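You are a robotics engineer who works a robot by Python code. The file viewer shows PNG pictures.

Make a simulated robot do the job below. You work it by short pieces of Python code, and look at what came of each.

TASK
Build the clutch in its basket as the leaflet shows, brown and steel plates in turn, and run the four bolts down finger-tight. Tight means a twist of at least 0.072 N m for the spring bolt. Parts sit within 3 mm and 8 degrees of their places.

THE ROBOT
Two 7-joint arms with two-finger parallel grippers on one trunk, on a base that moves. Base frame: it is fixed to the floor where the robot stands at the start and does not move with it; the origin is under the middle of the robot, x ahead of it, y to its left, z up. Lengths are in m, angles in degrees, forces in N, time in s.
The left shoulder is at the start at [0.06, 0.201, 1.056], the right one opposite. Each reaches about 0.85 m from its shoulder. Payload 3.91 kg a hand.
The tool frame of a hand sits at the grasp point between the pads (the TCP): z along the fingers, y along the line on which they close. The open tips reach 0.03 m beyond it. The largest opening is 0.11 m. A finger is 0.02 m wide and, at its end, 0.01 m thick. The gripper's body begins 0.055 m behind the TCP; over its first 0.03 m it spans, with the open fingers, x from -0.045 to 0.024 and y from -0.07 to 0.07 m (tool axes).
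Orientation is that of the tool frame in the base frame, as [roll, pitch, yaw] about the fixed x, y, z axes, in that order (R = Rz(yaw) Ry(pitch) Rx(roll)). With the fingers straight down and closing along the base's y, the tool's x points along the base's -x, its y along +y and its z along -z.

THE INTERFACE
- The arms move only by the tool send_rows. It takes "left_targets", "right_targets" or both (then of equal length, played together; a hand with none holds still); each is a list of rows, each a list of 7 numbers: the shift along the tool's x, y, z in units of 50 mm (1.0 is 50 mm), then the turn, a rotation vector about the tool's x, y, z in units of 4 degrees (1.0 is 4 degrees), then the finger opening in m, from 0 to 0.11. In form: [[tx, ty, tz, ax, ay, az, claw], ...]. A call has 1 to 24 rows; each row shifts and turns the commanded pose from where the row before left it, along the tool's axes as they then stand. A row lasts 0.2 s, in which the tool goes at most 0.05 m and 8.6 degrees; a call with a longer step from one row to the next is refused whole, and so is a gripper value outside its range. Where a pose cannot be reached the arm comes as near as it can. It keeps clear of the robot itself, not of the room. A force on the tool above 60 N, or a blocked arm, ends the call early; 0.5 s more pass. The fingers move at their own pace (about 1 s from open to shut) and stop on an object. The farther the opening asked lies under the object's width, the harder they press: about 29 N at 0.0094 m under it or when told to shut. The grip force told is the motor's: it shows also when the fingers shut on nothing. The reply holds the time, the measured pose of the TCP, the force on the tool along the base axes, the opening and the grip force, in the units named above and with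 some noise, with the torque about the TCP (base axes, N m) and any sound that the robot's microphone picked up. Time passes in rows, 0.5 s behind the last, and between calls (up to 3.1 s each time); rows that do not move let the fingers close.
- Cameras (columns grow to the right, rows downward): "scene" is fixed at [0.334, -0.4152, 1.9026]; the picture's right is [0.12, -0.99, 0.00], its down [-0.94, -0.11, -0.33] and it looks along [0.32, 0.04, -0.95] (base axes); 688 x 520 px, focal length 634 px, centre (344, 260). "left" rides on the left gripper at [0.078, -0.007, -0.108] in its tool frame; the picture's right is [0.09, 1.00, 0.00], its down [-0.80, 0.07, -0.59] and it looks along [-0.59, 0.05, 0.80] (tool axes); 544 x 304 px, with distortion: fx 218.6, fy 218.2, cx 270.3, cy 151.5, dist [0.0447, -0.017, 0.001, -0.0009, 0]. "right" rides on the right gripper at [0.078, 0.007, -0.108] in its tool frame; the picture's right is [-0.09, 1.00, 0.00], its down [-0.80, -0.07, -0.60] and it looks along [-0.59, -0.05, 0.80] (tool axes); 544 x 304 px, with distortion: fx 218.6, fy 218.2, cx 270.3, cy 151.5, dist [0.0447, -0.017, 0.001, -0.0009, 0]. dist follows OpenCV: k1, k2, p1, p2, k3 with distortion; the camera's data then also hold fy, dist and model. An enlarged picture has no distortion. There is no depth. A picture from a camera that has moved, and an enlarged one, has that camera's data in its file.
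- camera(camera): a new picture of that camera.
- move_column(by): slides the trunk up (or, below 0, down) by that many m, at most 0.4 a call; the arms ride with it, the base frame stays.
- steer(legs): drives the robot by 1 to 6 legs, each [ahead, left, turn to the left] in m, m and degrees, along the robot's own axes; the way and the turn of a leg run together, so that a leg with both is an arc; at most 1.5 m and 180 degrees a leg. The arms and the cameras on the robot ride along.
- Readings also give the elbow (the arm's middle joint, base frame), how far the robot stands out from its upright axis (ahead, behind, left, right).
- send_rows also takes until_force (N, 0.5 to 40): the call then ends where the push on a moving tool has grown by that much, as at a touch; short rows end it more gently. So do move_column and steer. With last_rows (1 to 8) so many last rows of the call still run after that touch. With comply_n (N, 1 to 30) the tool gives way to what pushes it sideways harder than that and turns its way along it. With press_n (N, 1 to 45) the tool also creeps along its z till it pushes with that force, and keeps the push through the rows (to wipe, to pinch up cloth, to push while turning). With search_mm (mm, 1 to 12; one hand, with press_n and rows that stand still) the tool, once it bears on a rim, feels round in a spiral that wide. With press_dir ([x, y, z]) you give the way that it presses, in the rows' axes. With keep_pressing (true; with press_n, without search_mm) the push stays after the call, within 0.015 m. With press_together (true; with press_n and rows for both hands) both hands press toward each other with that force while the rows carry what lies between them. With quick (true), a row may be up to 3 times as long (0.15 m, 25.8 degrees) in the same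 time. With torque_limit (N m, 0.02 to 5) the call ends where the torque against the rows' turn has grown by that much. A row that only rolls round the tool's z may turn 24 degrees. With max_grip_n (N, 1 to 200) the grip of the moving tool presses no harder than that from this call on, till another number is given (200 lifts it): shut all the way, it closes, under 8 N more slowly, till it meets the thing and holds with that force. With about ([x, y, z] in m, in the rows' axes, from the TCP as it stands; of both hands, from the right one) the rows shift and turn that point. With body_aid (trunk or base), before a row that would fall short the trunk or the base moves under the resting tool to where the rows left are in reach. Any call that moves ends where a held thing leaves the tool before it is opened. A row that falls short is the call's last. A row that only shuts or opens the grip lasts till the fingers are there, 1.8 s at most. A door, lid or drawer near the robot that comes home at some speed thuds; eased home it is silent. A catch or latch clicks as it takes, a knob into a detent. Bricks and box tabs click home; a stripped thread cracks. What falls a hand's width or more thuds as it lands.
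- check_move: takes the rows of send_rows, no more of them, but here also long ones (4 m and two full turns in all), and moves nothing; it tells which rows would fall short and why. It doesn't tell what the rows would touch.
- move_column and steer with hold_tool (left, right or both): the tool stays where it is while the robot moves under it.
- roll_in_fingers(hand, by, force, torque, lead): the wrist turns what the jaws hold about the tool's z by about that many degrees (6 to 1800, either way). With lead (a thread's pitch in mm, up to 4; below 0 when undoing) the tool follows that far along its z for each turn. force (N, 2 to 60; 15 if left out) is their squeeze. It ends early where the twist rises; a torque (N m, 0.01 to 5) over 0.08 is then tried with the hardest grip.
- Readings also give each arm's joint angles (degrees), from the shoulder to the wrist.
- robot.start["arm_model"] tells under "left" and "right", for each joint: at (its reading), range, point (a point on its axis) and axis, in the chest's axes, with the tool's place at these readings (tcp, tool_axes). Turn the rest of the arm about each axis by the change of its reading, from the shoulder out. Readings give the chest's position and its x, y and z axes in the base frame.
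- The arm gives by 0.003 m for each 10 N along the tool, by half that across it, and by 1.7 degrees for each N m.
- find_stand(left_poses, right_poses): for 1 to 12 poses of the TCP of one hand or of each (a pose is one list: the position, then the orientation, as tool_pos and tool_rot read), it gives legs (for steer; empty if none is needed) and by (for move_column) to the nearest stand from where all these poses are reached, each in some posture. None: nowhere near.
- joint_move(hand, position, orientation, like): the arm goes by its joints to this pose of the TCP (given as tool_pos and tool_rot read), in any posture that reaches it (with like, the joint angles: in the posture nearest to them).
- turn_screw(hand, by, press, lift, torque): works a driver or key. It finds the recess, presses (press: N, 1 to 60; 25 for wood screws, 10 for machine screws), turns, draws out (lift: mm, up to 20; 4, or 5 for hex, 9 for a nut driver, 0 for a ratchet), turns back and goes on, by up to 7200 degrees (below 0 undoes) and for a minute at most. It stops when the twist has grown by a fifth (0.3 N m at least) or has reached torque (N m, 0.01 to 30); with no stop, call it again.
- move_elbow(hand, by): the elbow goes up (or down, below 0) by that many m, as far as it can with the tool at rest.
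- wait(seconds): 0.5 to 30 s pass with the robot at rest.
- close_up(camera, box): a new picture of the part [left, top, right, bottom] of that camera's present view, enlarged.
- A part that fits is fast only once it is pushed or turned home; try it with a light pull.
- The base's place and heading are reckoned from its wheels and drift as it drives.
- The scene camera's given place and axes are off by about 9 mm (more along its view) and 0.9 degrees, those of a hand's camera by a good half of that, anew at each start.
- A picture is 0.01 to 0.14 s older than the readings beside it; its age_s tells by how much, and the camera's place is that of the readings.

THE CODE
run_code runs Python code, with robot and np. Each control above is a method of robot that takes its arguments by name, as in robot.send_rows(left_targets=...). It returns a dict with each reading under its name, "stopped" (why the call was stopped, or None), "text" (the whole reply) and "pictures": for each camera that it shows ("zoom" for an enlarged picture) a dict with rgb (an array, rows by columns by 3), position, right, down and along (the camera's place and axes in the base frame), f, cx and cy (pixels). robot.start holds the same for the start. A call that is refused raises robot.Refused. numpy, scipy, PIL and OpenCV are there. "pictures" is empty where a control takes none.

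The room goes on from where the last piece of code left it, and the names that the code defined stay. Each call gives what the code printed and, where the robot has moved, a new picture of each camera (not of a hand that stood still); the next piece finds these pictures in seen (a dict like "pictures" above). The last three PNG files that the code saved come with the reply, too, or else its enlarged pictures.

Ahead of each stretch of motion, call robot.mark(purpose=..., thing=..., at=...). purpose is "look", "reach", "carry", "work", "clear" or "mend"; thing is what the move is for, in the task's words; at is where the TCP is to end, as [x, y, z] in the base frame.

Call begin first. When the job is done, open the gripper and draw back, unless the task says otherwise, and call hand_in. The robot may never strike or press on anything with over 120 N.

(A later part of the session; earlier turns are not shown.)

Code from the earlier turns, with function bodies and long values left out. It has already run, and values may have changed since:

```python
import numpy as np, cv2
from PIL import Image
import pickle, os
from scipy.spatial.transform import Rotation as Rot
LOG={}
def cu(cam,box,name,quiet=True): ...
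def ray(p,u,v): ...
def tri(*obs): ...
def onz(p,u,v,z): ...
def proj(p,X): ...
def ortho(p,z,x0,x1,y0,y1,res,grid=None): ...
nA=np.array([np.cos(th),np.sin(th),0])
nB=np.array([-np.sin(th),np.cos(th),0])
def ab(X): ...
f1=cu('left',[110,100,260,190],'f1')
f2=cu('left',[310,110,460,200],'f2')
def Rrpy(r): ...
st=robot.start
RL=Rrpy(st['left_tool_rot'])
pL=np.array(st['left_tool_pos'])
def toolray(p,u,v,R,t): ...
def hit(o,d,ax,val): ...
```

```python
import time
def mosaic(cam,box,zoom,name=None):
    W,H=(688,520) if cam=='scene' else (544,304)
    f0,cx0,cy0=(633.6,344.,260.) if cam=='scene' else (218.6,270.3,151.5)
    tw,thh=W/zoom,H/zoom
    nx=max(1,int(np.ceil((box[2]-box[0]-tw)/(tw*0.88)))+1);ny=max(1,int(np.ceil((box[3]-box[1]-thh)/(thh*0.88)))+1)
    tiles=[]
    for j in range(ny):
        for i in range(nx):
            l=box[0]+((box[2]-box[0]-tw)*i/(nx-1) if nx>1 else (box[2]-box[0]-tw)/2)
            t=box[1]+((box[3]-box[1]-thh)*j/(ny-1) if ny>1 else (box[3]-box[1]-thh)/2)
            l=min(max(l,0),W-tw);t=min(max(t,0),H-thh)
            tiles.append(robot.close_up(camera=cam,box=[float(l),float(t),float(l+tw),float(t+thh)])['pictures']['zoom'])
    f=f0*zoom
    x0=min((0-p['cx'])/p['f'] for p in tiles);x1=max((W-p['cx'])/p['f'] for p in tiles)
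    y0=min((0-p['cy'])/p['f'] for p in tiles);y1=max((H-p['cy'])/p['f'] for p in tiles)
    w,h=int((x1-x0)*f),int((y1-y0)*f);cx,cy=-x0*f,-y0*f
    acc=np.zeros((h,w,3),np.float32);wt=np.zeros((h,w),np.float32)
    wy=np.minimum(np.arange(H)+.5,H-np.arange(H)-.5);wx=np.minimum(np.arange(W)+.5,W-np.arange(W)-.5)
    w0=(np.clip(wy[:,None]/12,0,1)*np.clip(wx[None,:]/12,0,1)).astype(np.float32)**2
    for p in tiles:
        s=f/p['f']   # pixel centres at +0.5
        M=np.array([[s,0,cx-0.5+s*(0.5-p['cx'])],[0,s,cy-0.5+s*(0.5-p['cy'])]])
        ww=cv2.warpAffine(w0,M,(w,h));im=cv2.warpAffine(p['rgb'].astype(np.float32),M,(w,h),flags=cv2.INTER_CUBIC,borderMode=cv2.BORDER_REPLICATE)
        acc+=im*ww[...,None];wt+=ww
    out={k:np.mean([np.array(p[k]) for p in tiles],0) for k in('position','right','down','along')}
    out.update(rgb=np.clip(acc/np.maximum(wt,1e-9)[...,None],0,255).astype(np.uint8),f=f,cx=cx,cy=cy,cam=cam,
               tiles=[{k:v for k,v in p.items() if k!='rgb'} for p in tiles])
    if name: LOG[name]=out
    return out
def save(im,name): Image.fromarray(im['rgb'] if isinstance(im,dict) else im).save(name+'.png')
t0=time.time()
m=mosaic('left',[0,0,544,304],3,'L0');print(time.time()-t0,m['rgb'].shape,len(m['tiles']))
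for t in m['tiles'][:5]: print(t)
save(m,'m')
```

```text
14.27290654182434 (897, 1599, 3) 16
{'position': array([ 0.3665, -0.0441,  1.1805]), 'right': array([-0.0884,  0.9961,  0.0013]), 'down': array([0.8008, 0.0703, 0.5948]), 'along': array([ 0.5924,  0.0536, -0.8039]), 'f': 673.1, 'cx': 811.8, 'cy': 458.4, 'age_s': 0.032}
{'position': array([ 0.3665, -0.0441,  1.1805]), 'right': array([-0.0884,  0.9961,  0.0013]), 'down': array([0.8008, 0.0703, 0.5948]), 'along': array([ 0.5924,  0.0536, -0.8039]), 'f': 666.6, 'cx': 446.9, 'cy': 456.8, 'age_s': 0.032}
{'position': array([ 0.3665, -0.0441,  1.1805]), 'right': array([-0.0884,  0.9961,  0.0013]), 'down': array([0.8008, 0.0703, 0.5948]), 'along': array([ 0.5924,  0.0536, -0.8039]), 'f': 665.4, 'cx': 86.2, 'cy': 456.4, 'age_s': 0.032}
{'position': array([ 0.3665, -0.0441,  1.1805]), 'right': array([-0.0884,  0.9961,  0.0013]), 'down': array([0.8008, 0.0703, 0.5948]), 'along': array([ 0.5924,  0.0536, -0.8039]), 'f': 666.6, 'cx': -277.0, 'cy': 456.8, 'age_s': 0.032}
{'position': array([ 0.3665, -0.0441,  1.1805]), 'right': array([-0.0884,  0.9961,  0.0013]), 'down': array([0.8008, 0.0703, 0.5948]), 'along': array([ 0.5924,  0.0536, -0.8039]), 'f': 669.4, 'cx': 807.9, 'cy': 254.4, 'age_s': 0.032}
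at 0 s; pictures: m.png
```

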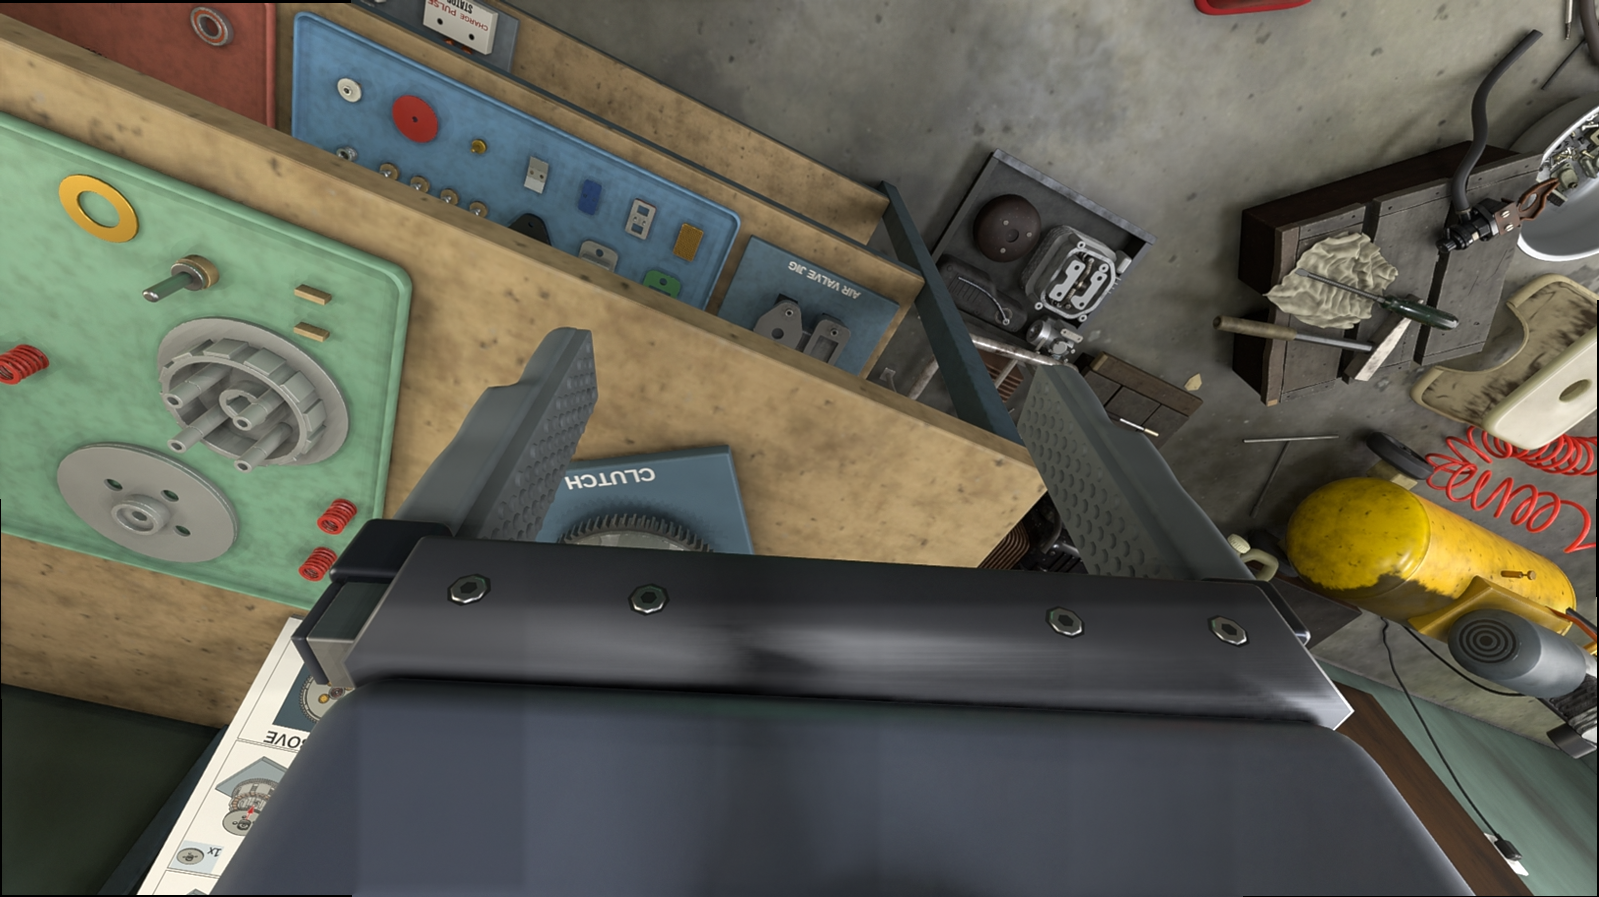

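```python
mr=mosaic('right',[0,0,544,304],3,'R0')
ms=mosaic('scene',[30,90,640,500],4,'S0')
print(ms['rgb'].shape)
save(mr,'m');save(cv2.resize(ms['rgb'],None,fx=0.6,fy=0.6,interpolation=cv2.INTER_AREA),'m2')
LOG['L0']['read']=LOG['R0']['read']={k:v for k,v in st.items() if k not in('pictures','text')}
```

```text
(1639, 2439, 3)
at 0 s; pictures: m.png, m2.png
```

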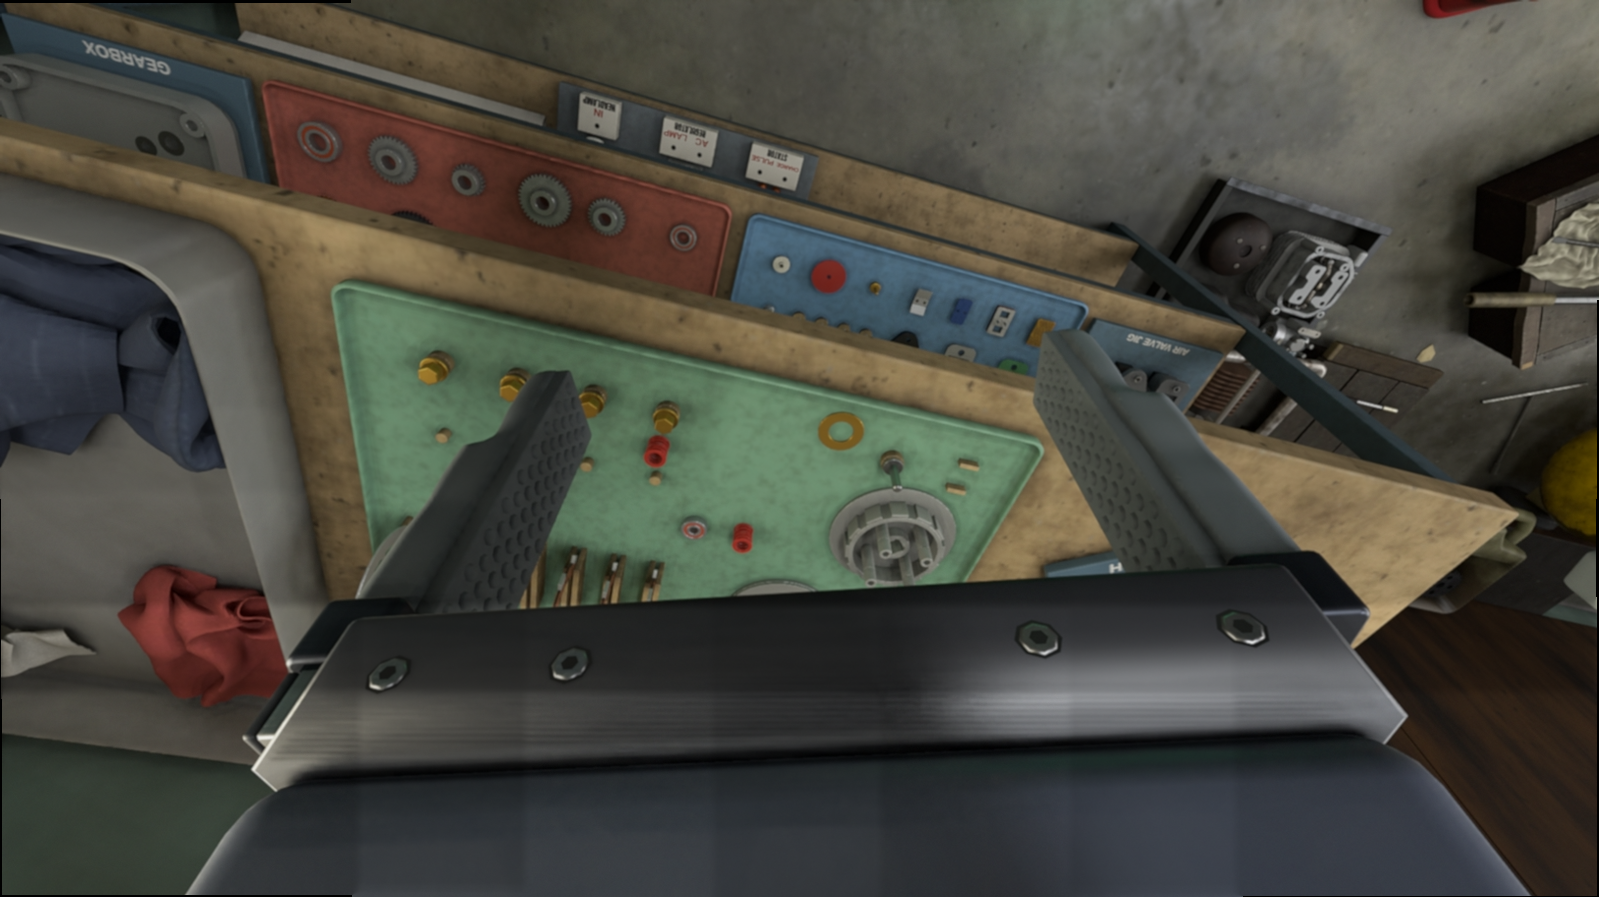

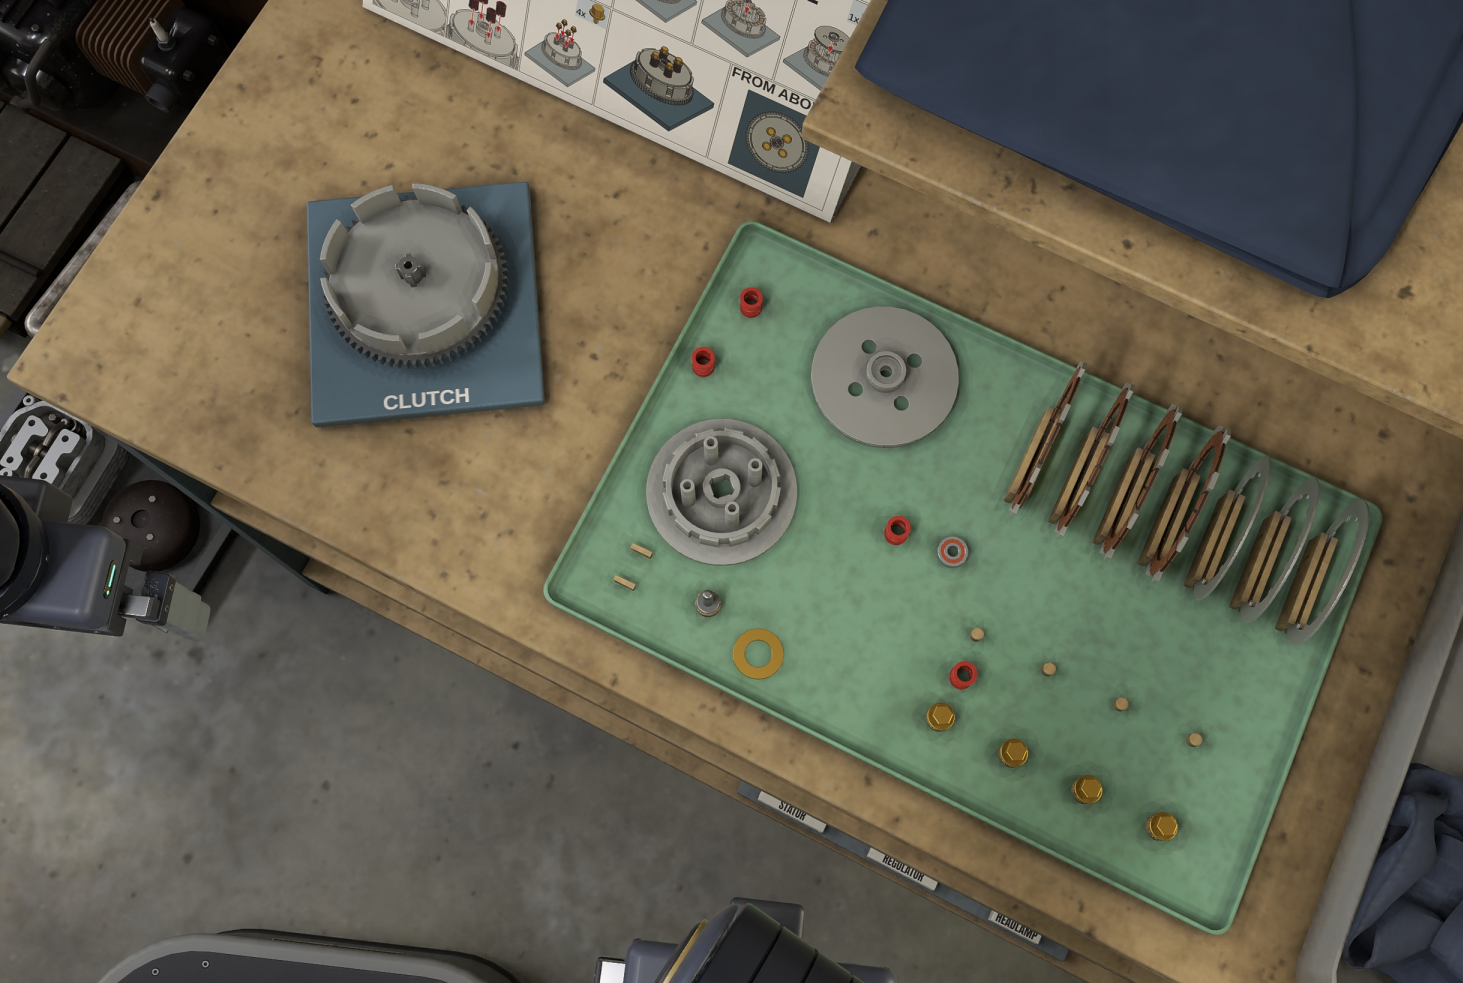

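```python
for n,(l,r_) in dict(mid=((920,278),(1243,325)),low=((888,188),(1116,226)),top=((1047,468),(1520,508)),wash=((98,208),(841,430))).items():
    X,e=tri((LOG['L0'],*l),(LOG['R0'],*r_));print(n,ab(X),e)
sb=mosaic('scene',[145,155,265,275],6,'Sb');sh=mosaic('scene',[275,190,445,385],6,'Sh');sp=mosaic('scene',[385,230,615,450],6,'Sp')
pickle.dump(LOG,open('log.pkl','wb'))
save(sb,'m')
def pose(a,b,z,yaw): 
    p=a*nA+b*nB;return [p[0],p[1],z,180,0,180-19+yaw]
r=robot.find_stand(left_poses=[pose(.767,.164,.87,0),pose(.623,-.204,.845,0),pose(.718,-.128,.86,0)],right_poses=[pose(.767,.164,.9,20),pose(.637,-.508,.86,0),pose(.80,-.2,.86,0)])
print(r['text'])
```

```text
mid [0.5597 0.3283 0.4656] [2.5, 2.5]
low [0.5721 0.3566 0.006 ] [2.5, 2.5]
top [0.5403 0.3465 0.8332] [0.9, 0.9]
wash [ 0.6107 -0.2212  0.8174] [0.5, 0.5]
legs: [[0.225, -0.075, 0.0], [0.0, 0.0, -15.0]]
by: 0.0
at 0 s; pictures: scene, m.png
```

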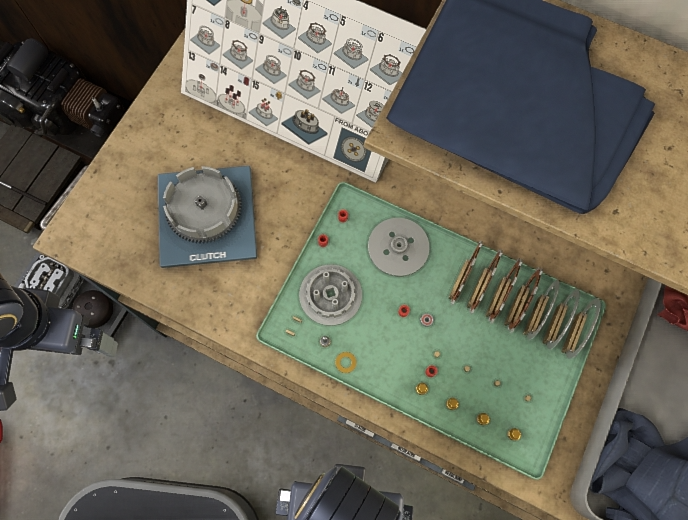

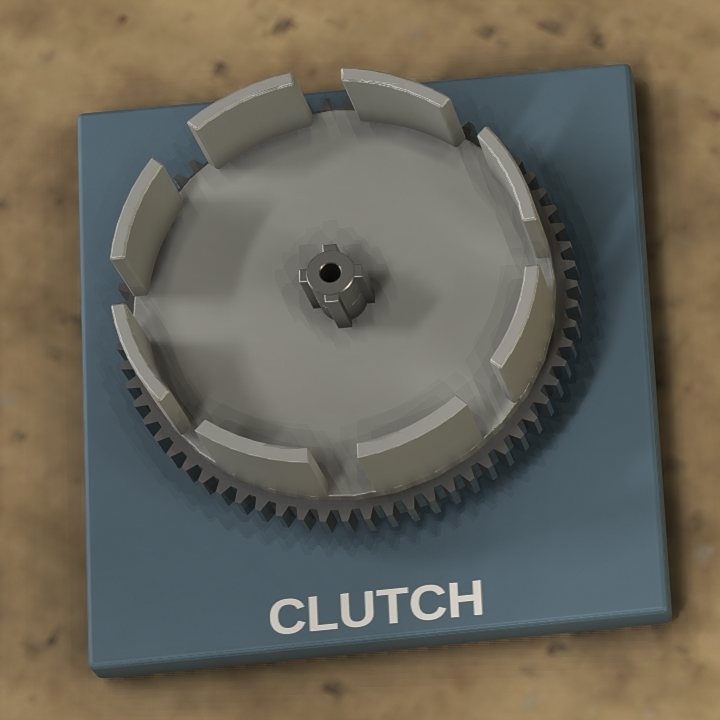

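```python
ST={}
def upd(r):
    for k,v in r.items():
        if k not in('pictures','text'): ST[k]=v
    return r
upd(st)
robot.mark(purpose='reach',thing='washer',at=[0.63,-0.25,1.07])
r=upd(robot.steer(legs=[[0.228,-0.037,-19.0]]))
print(r['text'])
```

```text
t: 2.1
left_tool_pos: [0.6246, -0.2553, 1.0727]
left_tool_rot: [179.9, -0.2, 160.9]
left_force: [0.2, -0.3, -0.9]
left_wrist_torque: [0.02, 0.0, 0.03]
left_opening: 0.11
left_grasp_force: 0.1
left_joint angles: [-39.8, 37.9, -2.8, 78.7, -14.5, 76.4, 42.4]
left_elbow: [0.4775, 0.0152, 1.3541]
right_tool_pos: [0.3464, -0.5724, 1.1372]
right_tool_rot: [180.0, 0.0, 160.9]
right_force: [-0.4, 0.3, -0.7]
right_wrist_torque: [0.04, 0.03, -0.04]
right_opening: 0.11
right_grasp_force: 0.0
right_joint angles: [32.3, -10.3, 4.3, 97.7, -16.9, 83.2, -27.3]
right_elbow: [0.1335, -0.3451, 1.3795]
trunk travel left (down, up): [-0.5, 0.09]
robot x, y, heading: [0.22, -0.0749, -19.3]
stands out: [0.498, 0.287, 0.298, 0.498]
chest position: [0.218, -0.0756, 1.0554]
chest axes: [[0.9448, -0.3275, -0.0016], [0.3275, 0.9448, 0.0011], [0.0012, -0.0015, 1.0]]
at 2 s; pictures: scene, right, left
```

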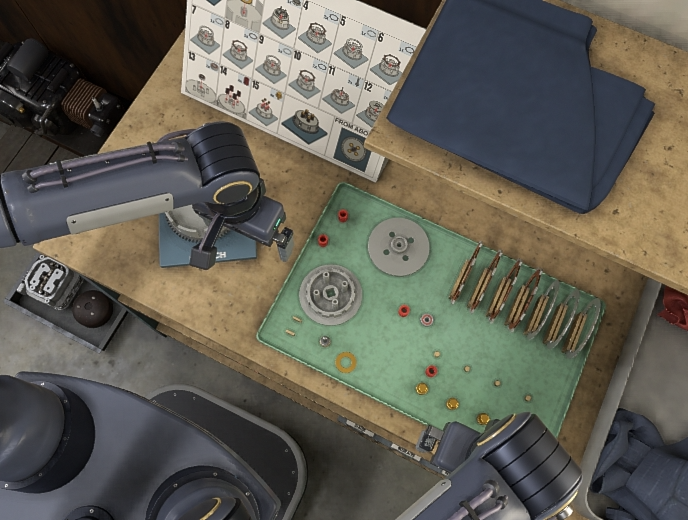

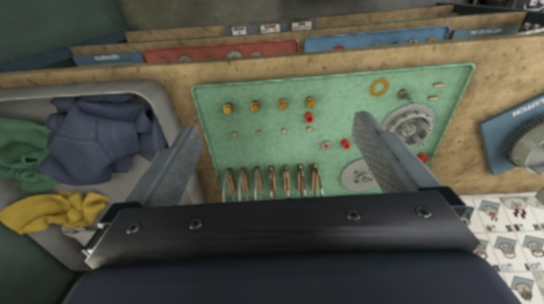

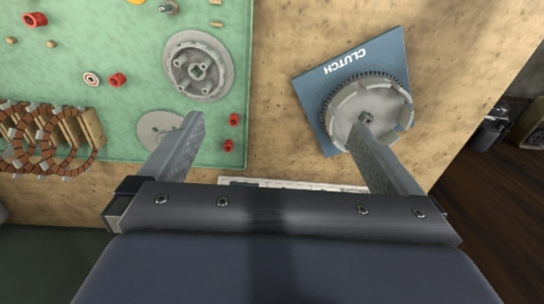

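```python
def snap(cam,name,box=[0,0,544,210],zoom=3):
    m=mosaic(cam,box,zoom,name); m['read']=dict(ST); return m
m1=snap('left','L1',[0,0,544,260]);m2=snap('right','R1',[0,0,544,304])
save(m1,'m');save(m2,'m2')
for m,h in((m1,'left'),(m2,'right'),(LOG['L0'],'left'),(LOG['R0'],'right')):
    R=Rrpy(m['read'][h+'_tool_rot']);t=np.array(m['read'][h+'_tool_pos'])
    print(R.T@(m['position']-t),R.T@m['right'],R.T@m['down'],R.T@m['along'])
```

```text
[ 0.0784 -0.006  -0.1071] [0.0882 0.9961 0.0007] [-0.8001  0.0713 -0.5956] [-0.5933  0.0518  0.8032]
[ 0.0774  0.0073 -0.1068] [-0.0872  0.9962 -0.0026] [-0.8025 -0.0718 -0.5923] [-0.5903 -0.0495  0.8056]
[ 0.078  -0.0062 -0.1091] [0.0867 0.9963 0.0022] [-0.8009  0.071  -0.5946] [-0.5925  0.0498  0.8041]
[ 0.0778  0.0073 -0.1075] [-0.087   0.9963  0.0002] [-0.8007 -0.0698 -0.5949] [-0.5926 -0.052   0.8037]
at 2 s; pictures: m.png, m2.png
```

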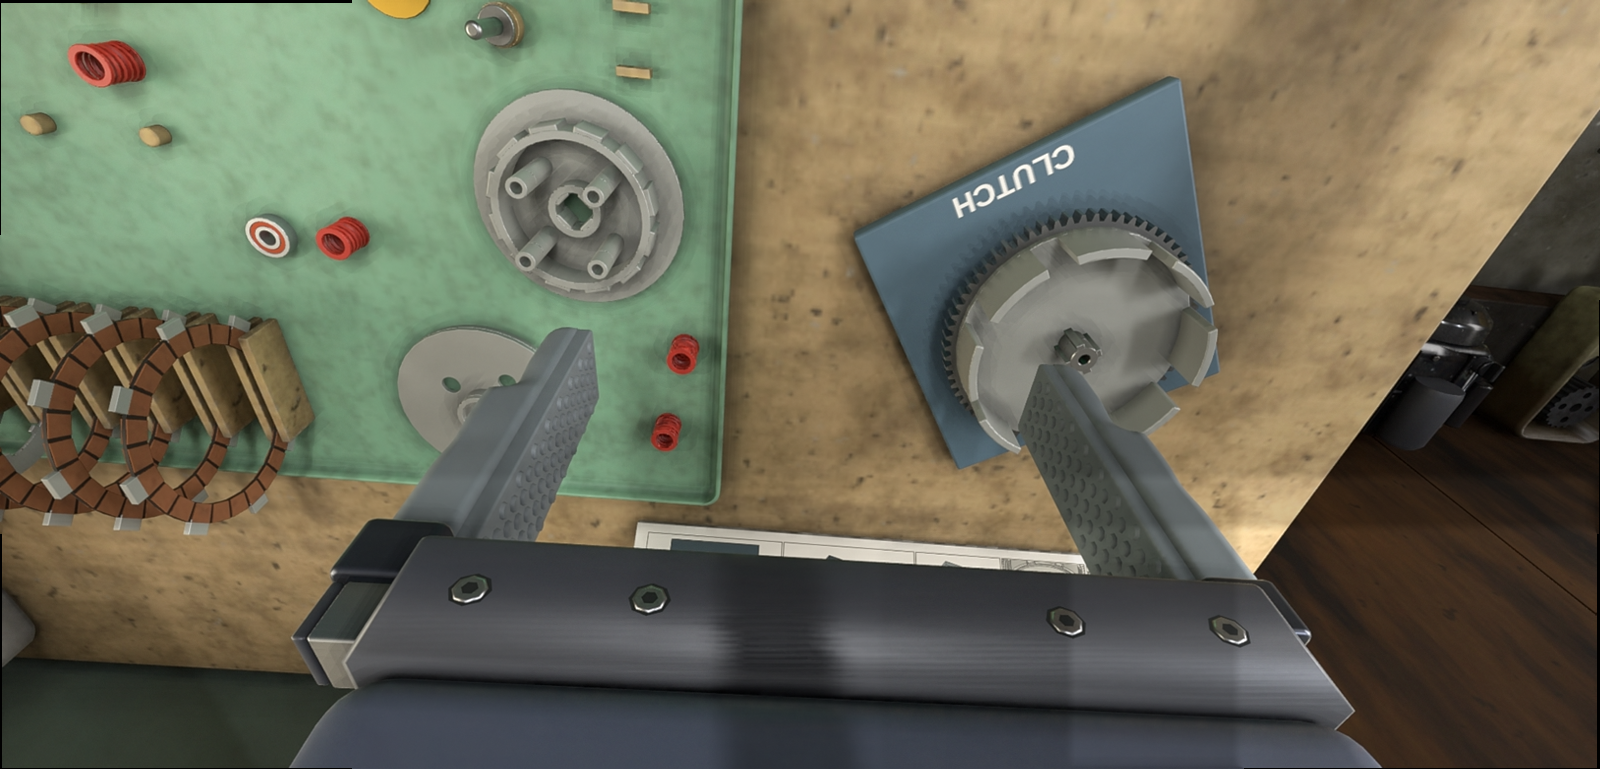

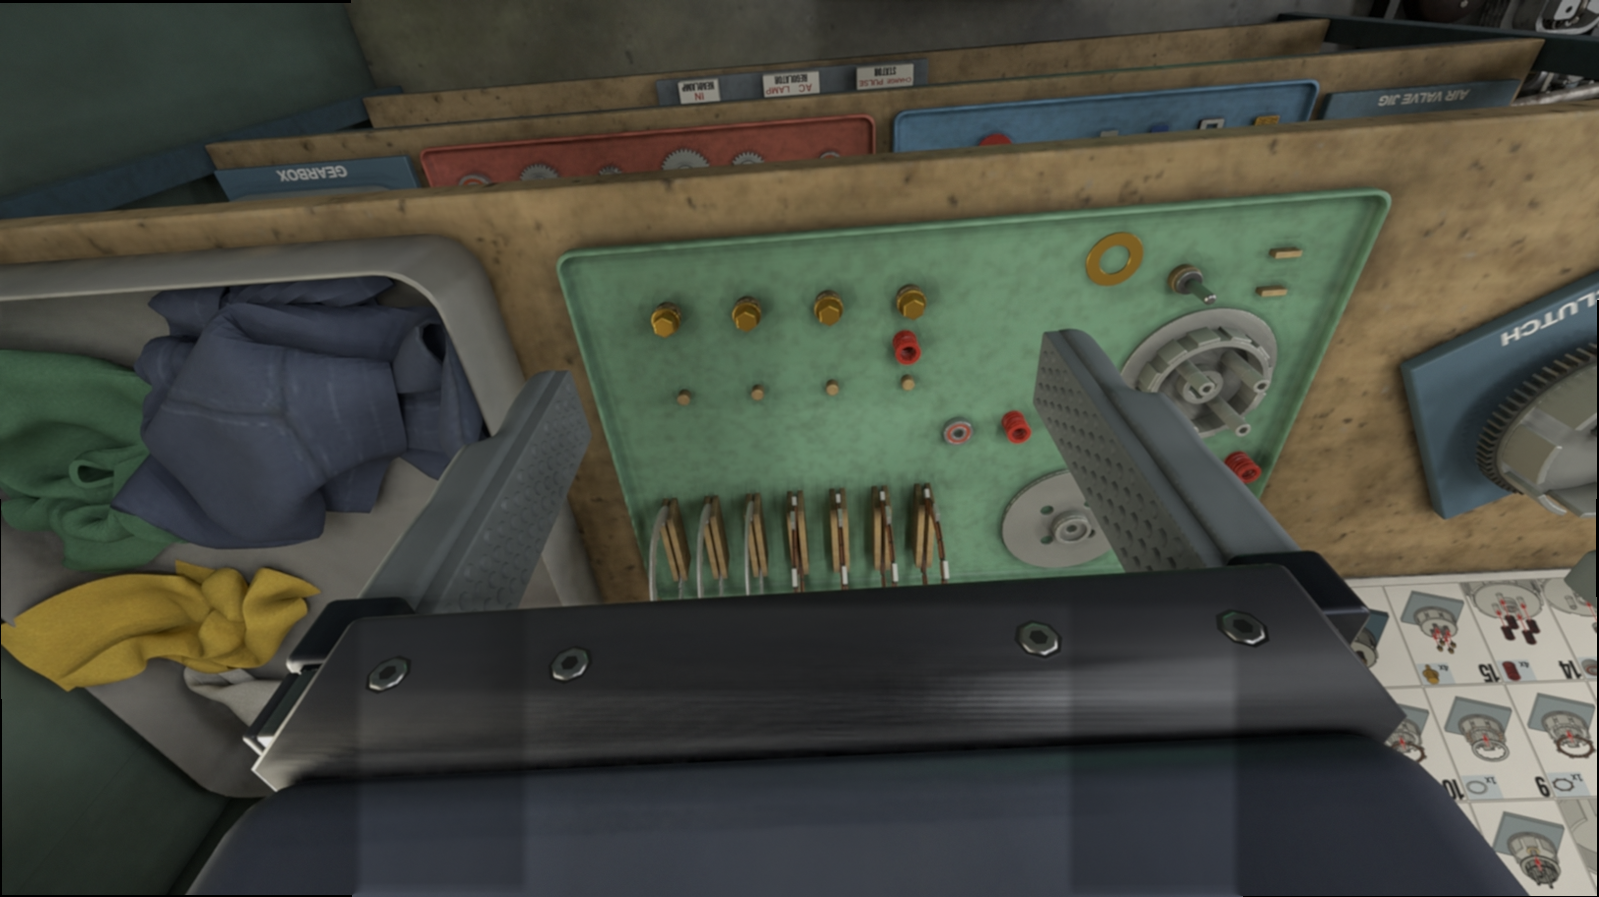

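```python
from scipy.optimize import least_squares
from scipy import ndimage as ndi
def camRT(p):
    M=np.stack([p['right'],p['down'],p['along']],1).astype(float);U,_,Vt=np.linalg.svd(M);return U@Vt,np.array(p['position'],float)
def withRT(p,R,t):
    q=dict(p);q['right'],q['down'],q['along']=R[:,0],R[:,1],R[:,2];q['position']=t;return q
def pert(R,t,x): return R@Rot.from_rotvec(x[3:6]).as_matrix(),t+R@x[:3]
# rough scene pose from a few points triangulated by the two hand cameras
L1,R1,S0=LOG['L1'],LOG['R1'],LOG['S0']
man=[((267,237),(958,433),(952.5,551)),((475,29),(1210,298),(707,594)),((633,72),(1271,292),(641,550)),((630,6),(1286,253),(624,582)),((152,136),(908,383),(977,634)),((34,124),(832,388),(1049,668)),((855,237),(1402,364),(546,401)),((958,468),(1440,516),(528,182))]
Xs=[];us=[]
for l,r_,s in man:
    X,e=tri((L1,*l),(R1,*r_));print(X,e);Xs.append(X);us.append(np.array(s)/0.6)
Xs=np.array(Xs);us=np.array(us)
Rs0,ts0=camRT(S0)
f=lambda x:np.r_[((proj(withRT(S0,*pert(Rs0,ts0,x)),Xs)-us)/8).ravel(),x[:3]/0.009,x[3:]/0.016]
o=least_squares(f,np.zeros(6));print(o.x,o.fun)
CAL={'scene':o.x,'left':np.zeros(6),'right':np.zeros(6)}
def cal(p,cam=None):
    return withRT(p,*pert(*camRT(p),CAL[cam or p['cam']]))
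B=(0.42,1.05,-0.9,0.2)
save(np.vstack([ortho(cal(q),0.815,*B,0.001) for q in (S0,L1)]),'m')
```

```text
[ 0.5944 -0.5398  0.826 ] [0.5, 0.5]
[ 0.5365 -0.3679  0.8564] [0.6, 0.6]
[ 0.5687 -0.317   0.8268] [0.7, 0.7]
[ 0.544  -0.3081  0.8268] [1.2, 1.2]
[ 0.5374 -0.5615  0.8237] [0.1, 0.1]
[ 0.5187 -0.6146  0.8228] [0.2, 0.2]
[ 0.6704 -0.2299  0.8246] [1.6, 1.6]
[ 0.8376 -0.1933  0.8343] [0.0, 0.0]
[ 0.0007  0.0016  0.0063 -0.0159  0.01   -0.0011] [ 0.1129 -0.0804 -0.4525 -0.3017  0.0237 -0.3873 -0.0327 -0.3443 -0.0364 -0.1676  0.1563  0.1427 -0.3314  0.1178  0.6367  1.1839  0.0828  0.1829
  0.6945 -0.9968  0.6237 -0.0701]
at 2 s; pictures: m.png
```

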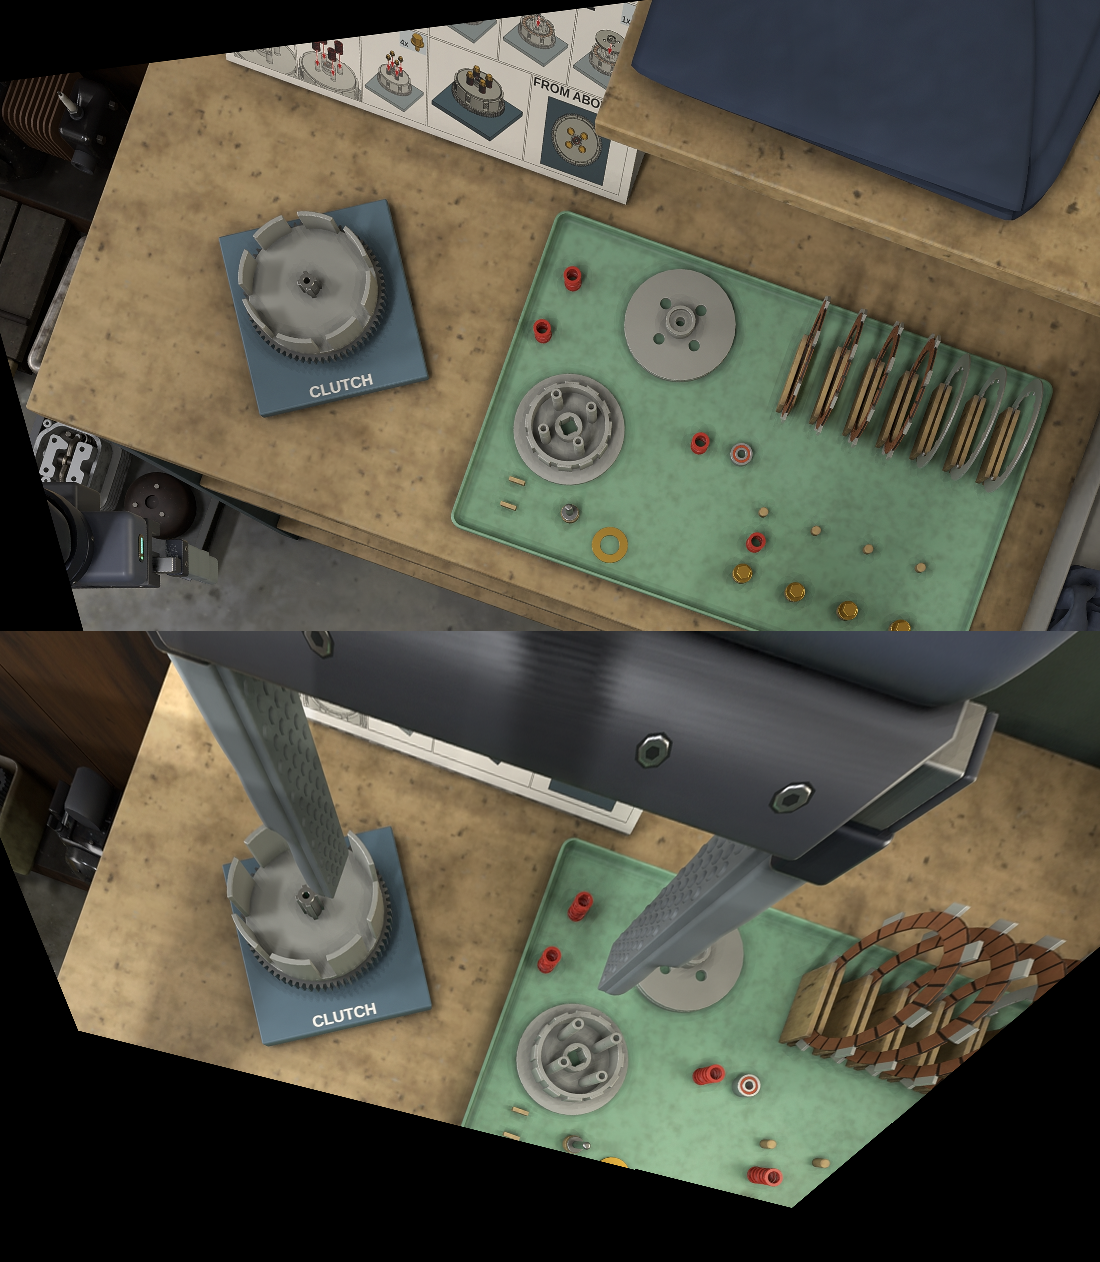

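```python
ZP={'tray':0.8165,'bench':0.813}
def cls(rgb):
    f=cv2.GaussianBlur(rgb.astype(np.float32),(0,0),1.0);R_,G,B_=f[...,0],f[...,1],f[...,2];s=R_+G+B_+1
    green=((G-R_)/s>0.045)&((G-B_)/s>0.035)&(s>150)
    wood=((R_-B_)/s>0.10)&((R_-G)/s>0.025)&((R_-G)/s<0.115)&(s>120)&((R_-B_)/s<0.27)
    return {'tray':green,'bench':wood}
def polymask(shape,polys,sc=1/0.6):
    m=np.zeros(shape[:2],np.uint8)
    for p in polys: cv2.fillPoly(m,[np.round(np.array(p)*sc).astype(np.int32)],1)
    return m>0
c0=cls(S0['rgb'])
REFM={'tray':c0['tray']&polymask(S0['rgb'].shape,[[(757,245),(1360,520),(1208,910),(568,592)]]),
      'bench':c0['bench']&polymask(S0['rgb'].shape,[[(25,378),(272,8),(355,14),(830,228),(865,190),(1455,465),(1455,500),(1300,905),(1290,975),(1200,975)]])&~polymask(S0['rgb'].shape,[[(738,205),(1405,500),(1230,950),(525,600)],[(295,190),(540,168),(560,415),(300,440)]])}
def hp(im,s1=1.2,s2=9):
    g=np.log(im.astype(np.float32).sum(-1)+10);return cv2.GaussianBlur(g,(0,0),s1)-cv2.GaussianBlur(g,(0,0),s2)
BB=(0.36,1.08,-0.9,0.22);RES=0.0005
def orthoM(p,mask,z):
    q=dict(p);q['rgb']=np.dstack([p['rgb'],mask.astype(np.uint8)*255])
    o=ortho(q,z,*BB,RES)
    xs=np.arange(BB[1],BB[0],-RES);ys=np.arange(BB[3],BB[2],-RES)
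    dep=(xs[:,None]-p['position'][0])*p['along'][0]+(ys[None,:]-p['position'][1])*p['along'][1]+(z-p['position'][2])*p['along'][2]
    return o[...,:3],(o[...,3]>200)&(dep>0.02)
def hpm(im,m):
    g=np.log(im.astype(np.float32).sum(-1)+10);w=cv2.erode(m.astype(np.uint8),np.ones((5,5),np.uint8)).astype(np.float32)
    G=lambda a,s:cv2.GaussianBlur(a,(0,0),s)
    return (G(g*w,1.5)/(G(w,1.5)+1e-4)-G(g*w,8)/(G(w,8)+1e-4))*w,w
_ref={}
def match(view,srch=16,half=22,step=36,thr=0.72):
    out=[];cv_=cls(view['rgb']);Sc=cal(S0)
    for pl in('tray','bench'):
        z=ZP[pl];key=(pl,z,tuple(CAL['scene']))
        if key not in _ref: _ref[key]=hpm(*orthoM(Sc,REFM[pl],z))
        A,wa=_ref[key]
        v=dict(view)
        # blur a near view before shrinking it
        dist=abs(view['position'][2]-z);pxmm=view['f']/max(dist*1.2,0.05)*RES
        if pxmm>1.3: v['rgb']=cv2.GaussianBlur(view['rgb'],(0,0),pxmm*0.4)
        Bv,wb=hpm(*orthoM(v,cv_[pl],z))
        for r in range(half+srch,A.shape[0]-half-srch-1,step):
            for c in range(half+srch,A.shape[1]-half-srch-1,step):
                if wa[r-half:r+half+1,c-half:c+half+1].mean()<0.97 or wb[r-half:r+half+1,c-half:c+half+1].mean()<0.95: continue
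                n=cv2.matchTemplate(Bv[r-half-srch:r+half+srch+1,c-half-srch:c+half+srch+1],A[r-half:r+half+1,c-half:c+half+1],cv2.TM_CCOEFF_NORMED)
                i,j=np.unravel_index(n.argmax(),n.shape)
                if n[i,j]<thr or i in(0,2*srch) or j in(0,2*srch): continue
                di=0.5*(n[i-1,j]-n[i+1,j])/(n[i-1,j]-2*n[i,j]+n[i+1,j]);dj=0.5*(n[i,j-1]-n[i,j+1])/(n[i,j-1]-2*n[i,j]+n[i,j+1])
                Xa=np.array([BB[1]-r*RES,BB[3]-c*RES,z]);Xb=Xa-np.array([(i+di-srch)*RES,(j+dj-srch)*RES,0])
                out.append(np.r_[proj(Sc,Xa)[0],proj(view,Xb)[0],pl=='bench',n[i,j]])
    return np.array(out)
MT={}
t0=time.time()
for n in('L0','R0','L1','R1'):
    MT[n]=match(cal(LOG[n]),srch=30,thr=0.6);print(n,len(MT[n]),MT[n][:,4].sum(),np.median(MT[n][:,5]),time.time()-t0)
```

```text
L0 135 97.0 0.976179301738739 6.109006404876709
R0 159 58.0 0.9451650977134705 9.52896785736084
L1 289 200.0 0.96715247631073 11.945137977600098
R1 216 96.0 0.9423370957374573 14.383509159088135
at 2 s; pictures: none, as the robot has not moved
```

```python
def onz_v(p,uv,z):
    x=(uv[:,0]-p['cx'])/p['f'];y=(uv[:,1]-p['cy'])/p['f']
    d=p['along'][None]+x[:,None]*p['right'][None]+y[:,None]*p['down'][None]
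    return p['position'][None]+d*((z-p['position'][2])/d[:,2])[:,None]
DEV={};EXTRA=None
def viewpose(n,x_cam,dev,odo):
    p=LOG[n];R,t=pert(*camRT(p),x_cam)
    if n in('L0','R0'):
        Rz=Rot.from_rotvec([0,0,odo[2]]).as_matrix();R=Rz@R;t=Rz@t+np.array([odo[0],odo[1],0])
    # deviation about the TCP region
    c=t+R[:,2]*0.1;Rd=Rot.from_rotvec(dev[3:]).as_matrix()
    return withRT(p,Rd@R,c+Rd@(t-c)+dev[:3])
def BA(names,sp=0.0003,sr=0.001,verbose=True,store=True):
    def unpack(x): return x[:6],{'left':x[6:12],'right':x[12:18]},x[18:20],x[20:23],x[23:].reshape(-1,6)
    def res(x,parts=False):
        xs,xc,z,odo,dev=unpack(x);Sc=withRT(S0,*pert(Rs0,ts0,xs));out=[]
        for n,d in zip(names,dev):
            M=MT[n];zz=z[M[:,4].astype(int)];X=onz_v(Sc,M[:,:2],zz)
            v=viewpose(n,xc[LOG[n]['cam']],d,odo)
            out.append(((onz_v(v,M[:,2:4],zz)-X)[:,:2]/0.0002).ravel())
        if parts: return out
        out=[o/np.sqrt(1+(o/2)**2)**0.9*0.5 for o in out]
        pri=[xs[:3]/0.009,xs[3:]/0.016,odo/np.array([0.01,0.01,0.02]),(dev/np.r_[[sp]*3,[sr]*3]).ravel()]+[xc[h]/np.r_[[0.004]*3,[0.007]*3] for h in xc]
        if EXTRA: pri.append(EXTRA(xs,xc,z))
        return np.concatenate(out+pri)
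    x0=np.r_[CAL['scene'],CAL['left'],CAL['right'],ZP['tray'],ZP['bench'],CAL.get('odo',np.zeros(3)),np.concatenate([DEV.get(n,np.zeros(6)) for n in names])]
    o=least_squares(res,x0,x_scale=0.001,max_nfev=60)
    xs,xc,z,odo,dev=unpack(o.x);sd=np.sqrt(np.diag(np.linalg.inv(o.jac.T@o.jac)))
    if verbose:
        print('scene',xs*1000,'\n  sd',sd[:6]*1000);print('left',xc['left']*1000,'\n  sd',sd[6:12]*1000);print('right',xc['right']*1000,'\n  sd',sd[12:18]*1000);print('z',z,sd[18:20]*1000,'odo',odo*1000)
        for n,d,rr in zip(names,dev,res(o.x,True)): print(n,np.round(d*1000,2),'med resid mm %.3f'%(np.median(abs(rr))*0.2),len(rr)//2)
    if store:
        CAL.update(scene=xs,left=xc['left'],right=xc['right'],odo=odo);ZP.update(tray=float(z[0]),bench=float(z[1]))
        for n,d in zip(names,dev): DEV[n]=d
    return o
def V(n):
    if LOG[n]['cam']=='scene': return cal(LOG[n])
    return viewpose(n,CAL[LOG[n]['cam']],DEV.get(n,np.zeros(6)),CAL['odo'])
o=BA(['L0','R0','L1','R1'])
for n in('L0','R0','L1','R1'): MT[n]=match(V(n),srch=8,thr=0.8)
o=BA(['L0','R0','L1','R1'])
```

```text
scene [ -4.484   -1.0329   5.6233 -19.6526  15.6634   2.554 ] 
  sd [2.8518 3.1455 6.4198 1.0669 1.7038 4.2615]
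left [-1.8569  1.3366 -4.2898  5.4335  3.554   1.3008] 
  sd [3.2572 2.797  3.0259 0.8969 2.7234 3.6461]
right [ 1.0299 -1.0548  3.1665  2.9904 -3.4077 -2.3111] 
  sd [3.2235 2.8429 2.7459 0.8596 2.7331 3.6397]
z [0.8182 0.8141] [5.1171 5.1501] odo [-0.2942 -2.1728  1.9757]
L0 [ 0.13 -0.09 -0.2  -0.91  0.32 -0.12] med resid mm 0.049 135
R0 [-0.13  0.09  0.22  0.04  0.29  0.87] med resid mm 0.092 159
L1 [-0.11  0.12  0.23  0.86 -0.51  0.15] med resid mm 0.072 289
R1 [ 0.1  -0.13 -0.24 -0.19 -0.18 -0.87] med resid mm 0.085 216
scene [ -4.226   -1.5522   3.8487 -19.7782  15.4112   2.493 ] 
  sd [2.8501 3.1477 6.4248 1.0754 1.6987 4.2641]
left [-1.3149  1.3968 -3.8919  5.5213  3.7121  1.2676] 
  sd [3.2584 2.7975 3.0265 0.9006 2.7254 3.6476]
right [ 0.4938 -1.2425  3.1326  3.0745 -3.3831 -2.3968] 
  sd [3.2244 2.8437 2.7462 0.8627 2.7341 3.6411]
z [0.8167 0.8127] [5.1213 5.154 ] odo [-0.7022 -1.7269  1.9877]
L0 [ 0.14 -0.1  -0.18 -0.88  0.3  -0.09] med resid mm 0.042 133
R0 [-0.14  0.1   0.23  0.07  0.32  0.86] med resid mm 0.068 147
L1 [-0.11  0.13  0.2   0.84 -0.48  0.11] med resid mm 0.050 279
R1 [ 0.1  -0.14 -0.25 -0.23 -0.19 -0.86] med resid mm 0.071 200
at 2 s; pictures: none, as the robot has not moved
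```

```python
def snap6(cam,name,box,zoom=6,parent=None):
    m=mosaic(cam,box,zoom,name); m['read']=dict(ST)
    if parent: m['parent']=parent
    return m
_V=V
def V(n):
    p=LOG[n]
    if p.get('parent'):
        q=_V(p['parent']);return withRT(p,*camRT(q))
    return _V(n)
a=snap6('left','L1b',[315,62,420,160],parent='L1');b=snap6('left','L1h',[155,0,245,105],parent='L1');c=snap6('left','L1p',[0,95,115,190],parent='L1')
for q,n in((a,'m'),(b,'m2'),(c,'m3')): save(cv2.resize(q['rgb'],None,fx=1.5,fy=1.5,interpolation=cv2.INTER_CUBIC),n)
```

```text
at 2 s; pictures: m.png, m2.png, m3.png
```

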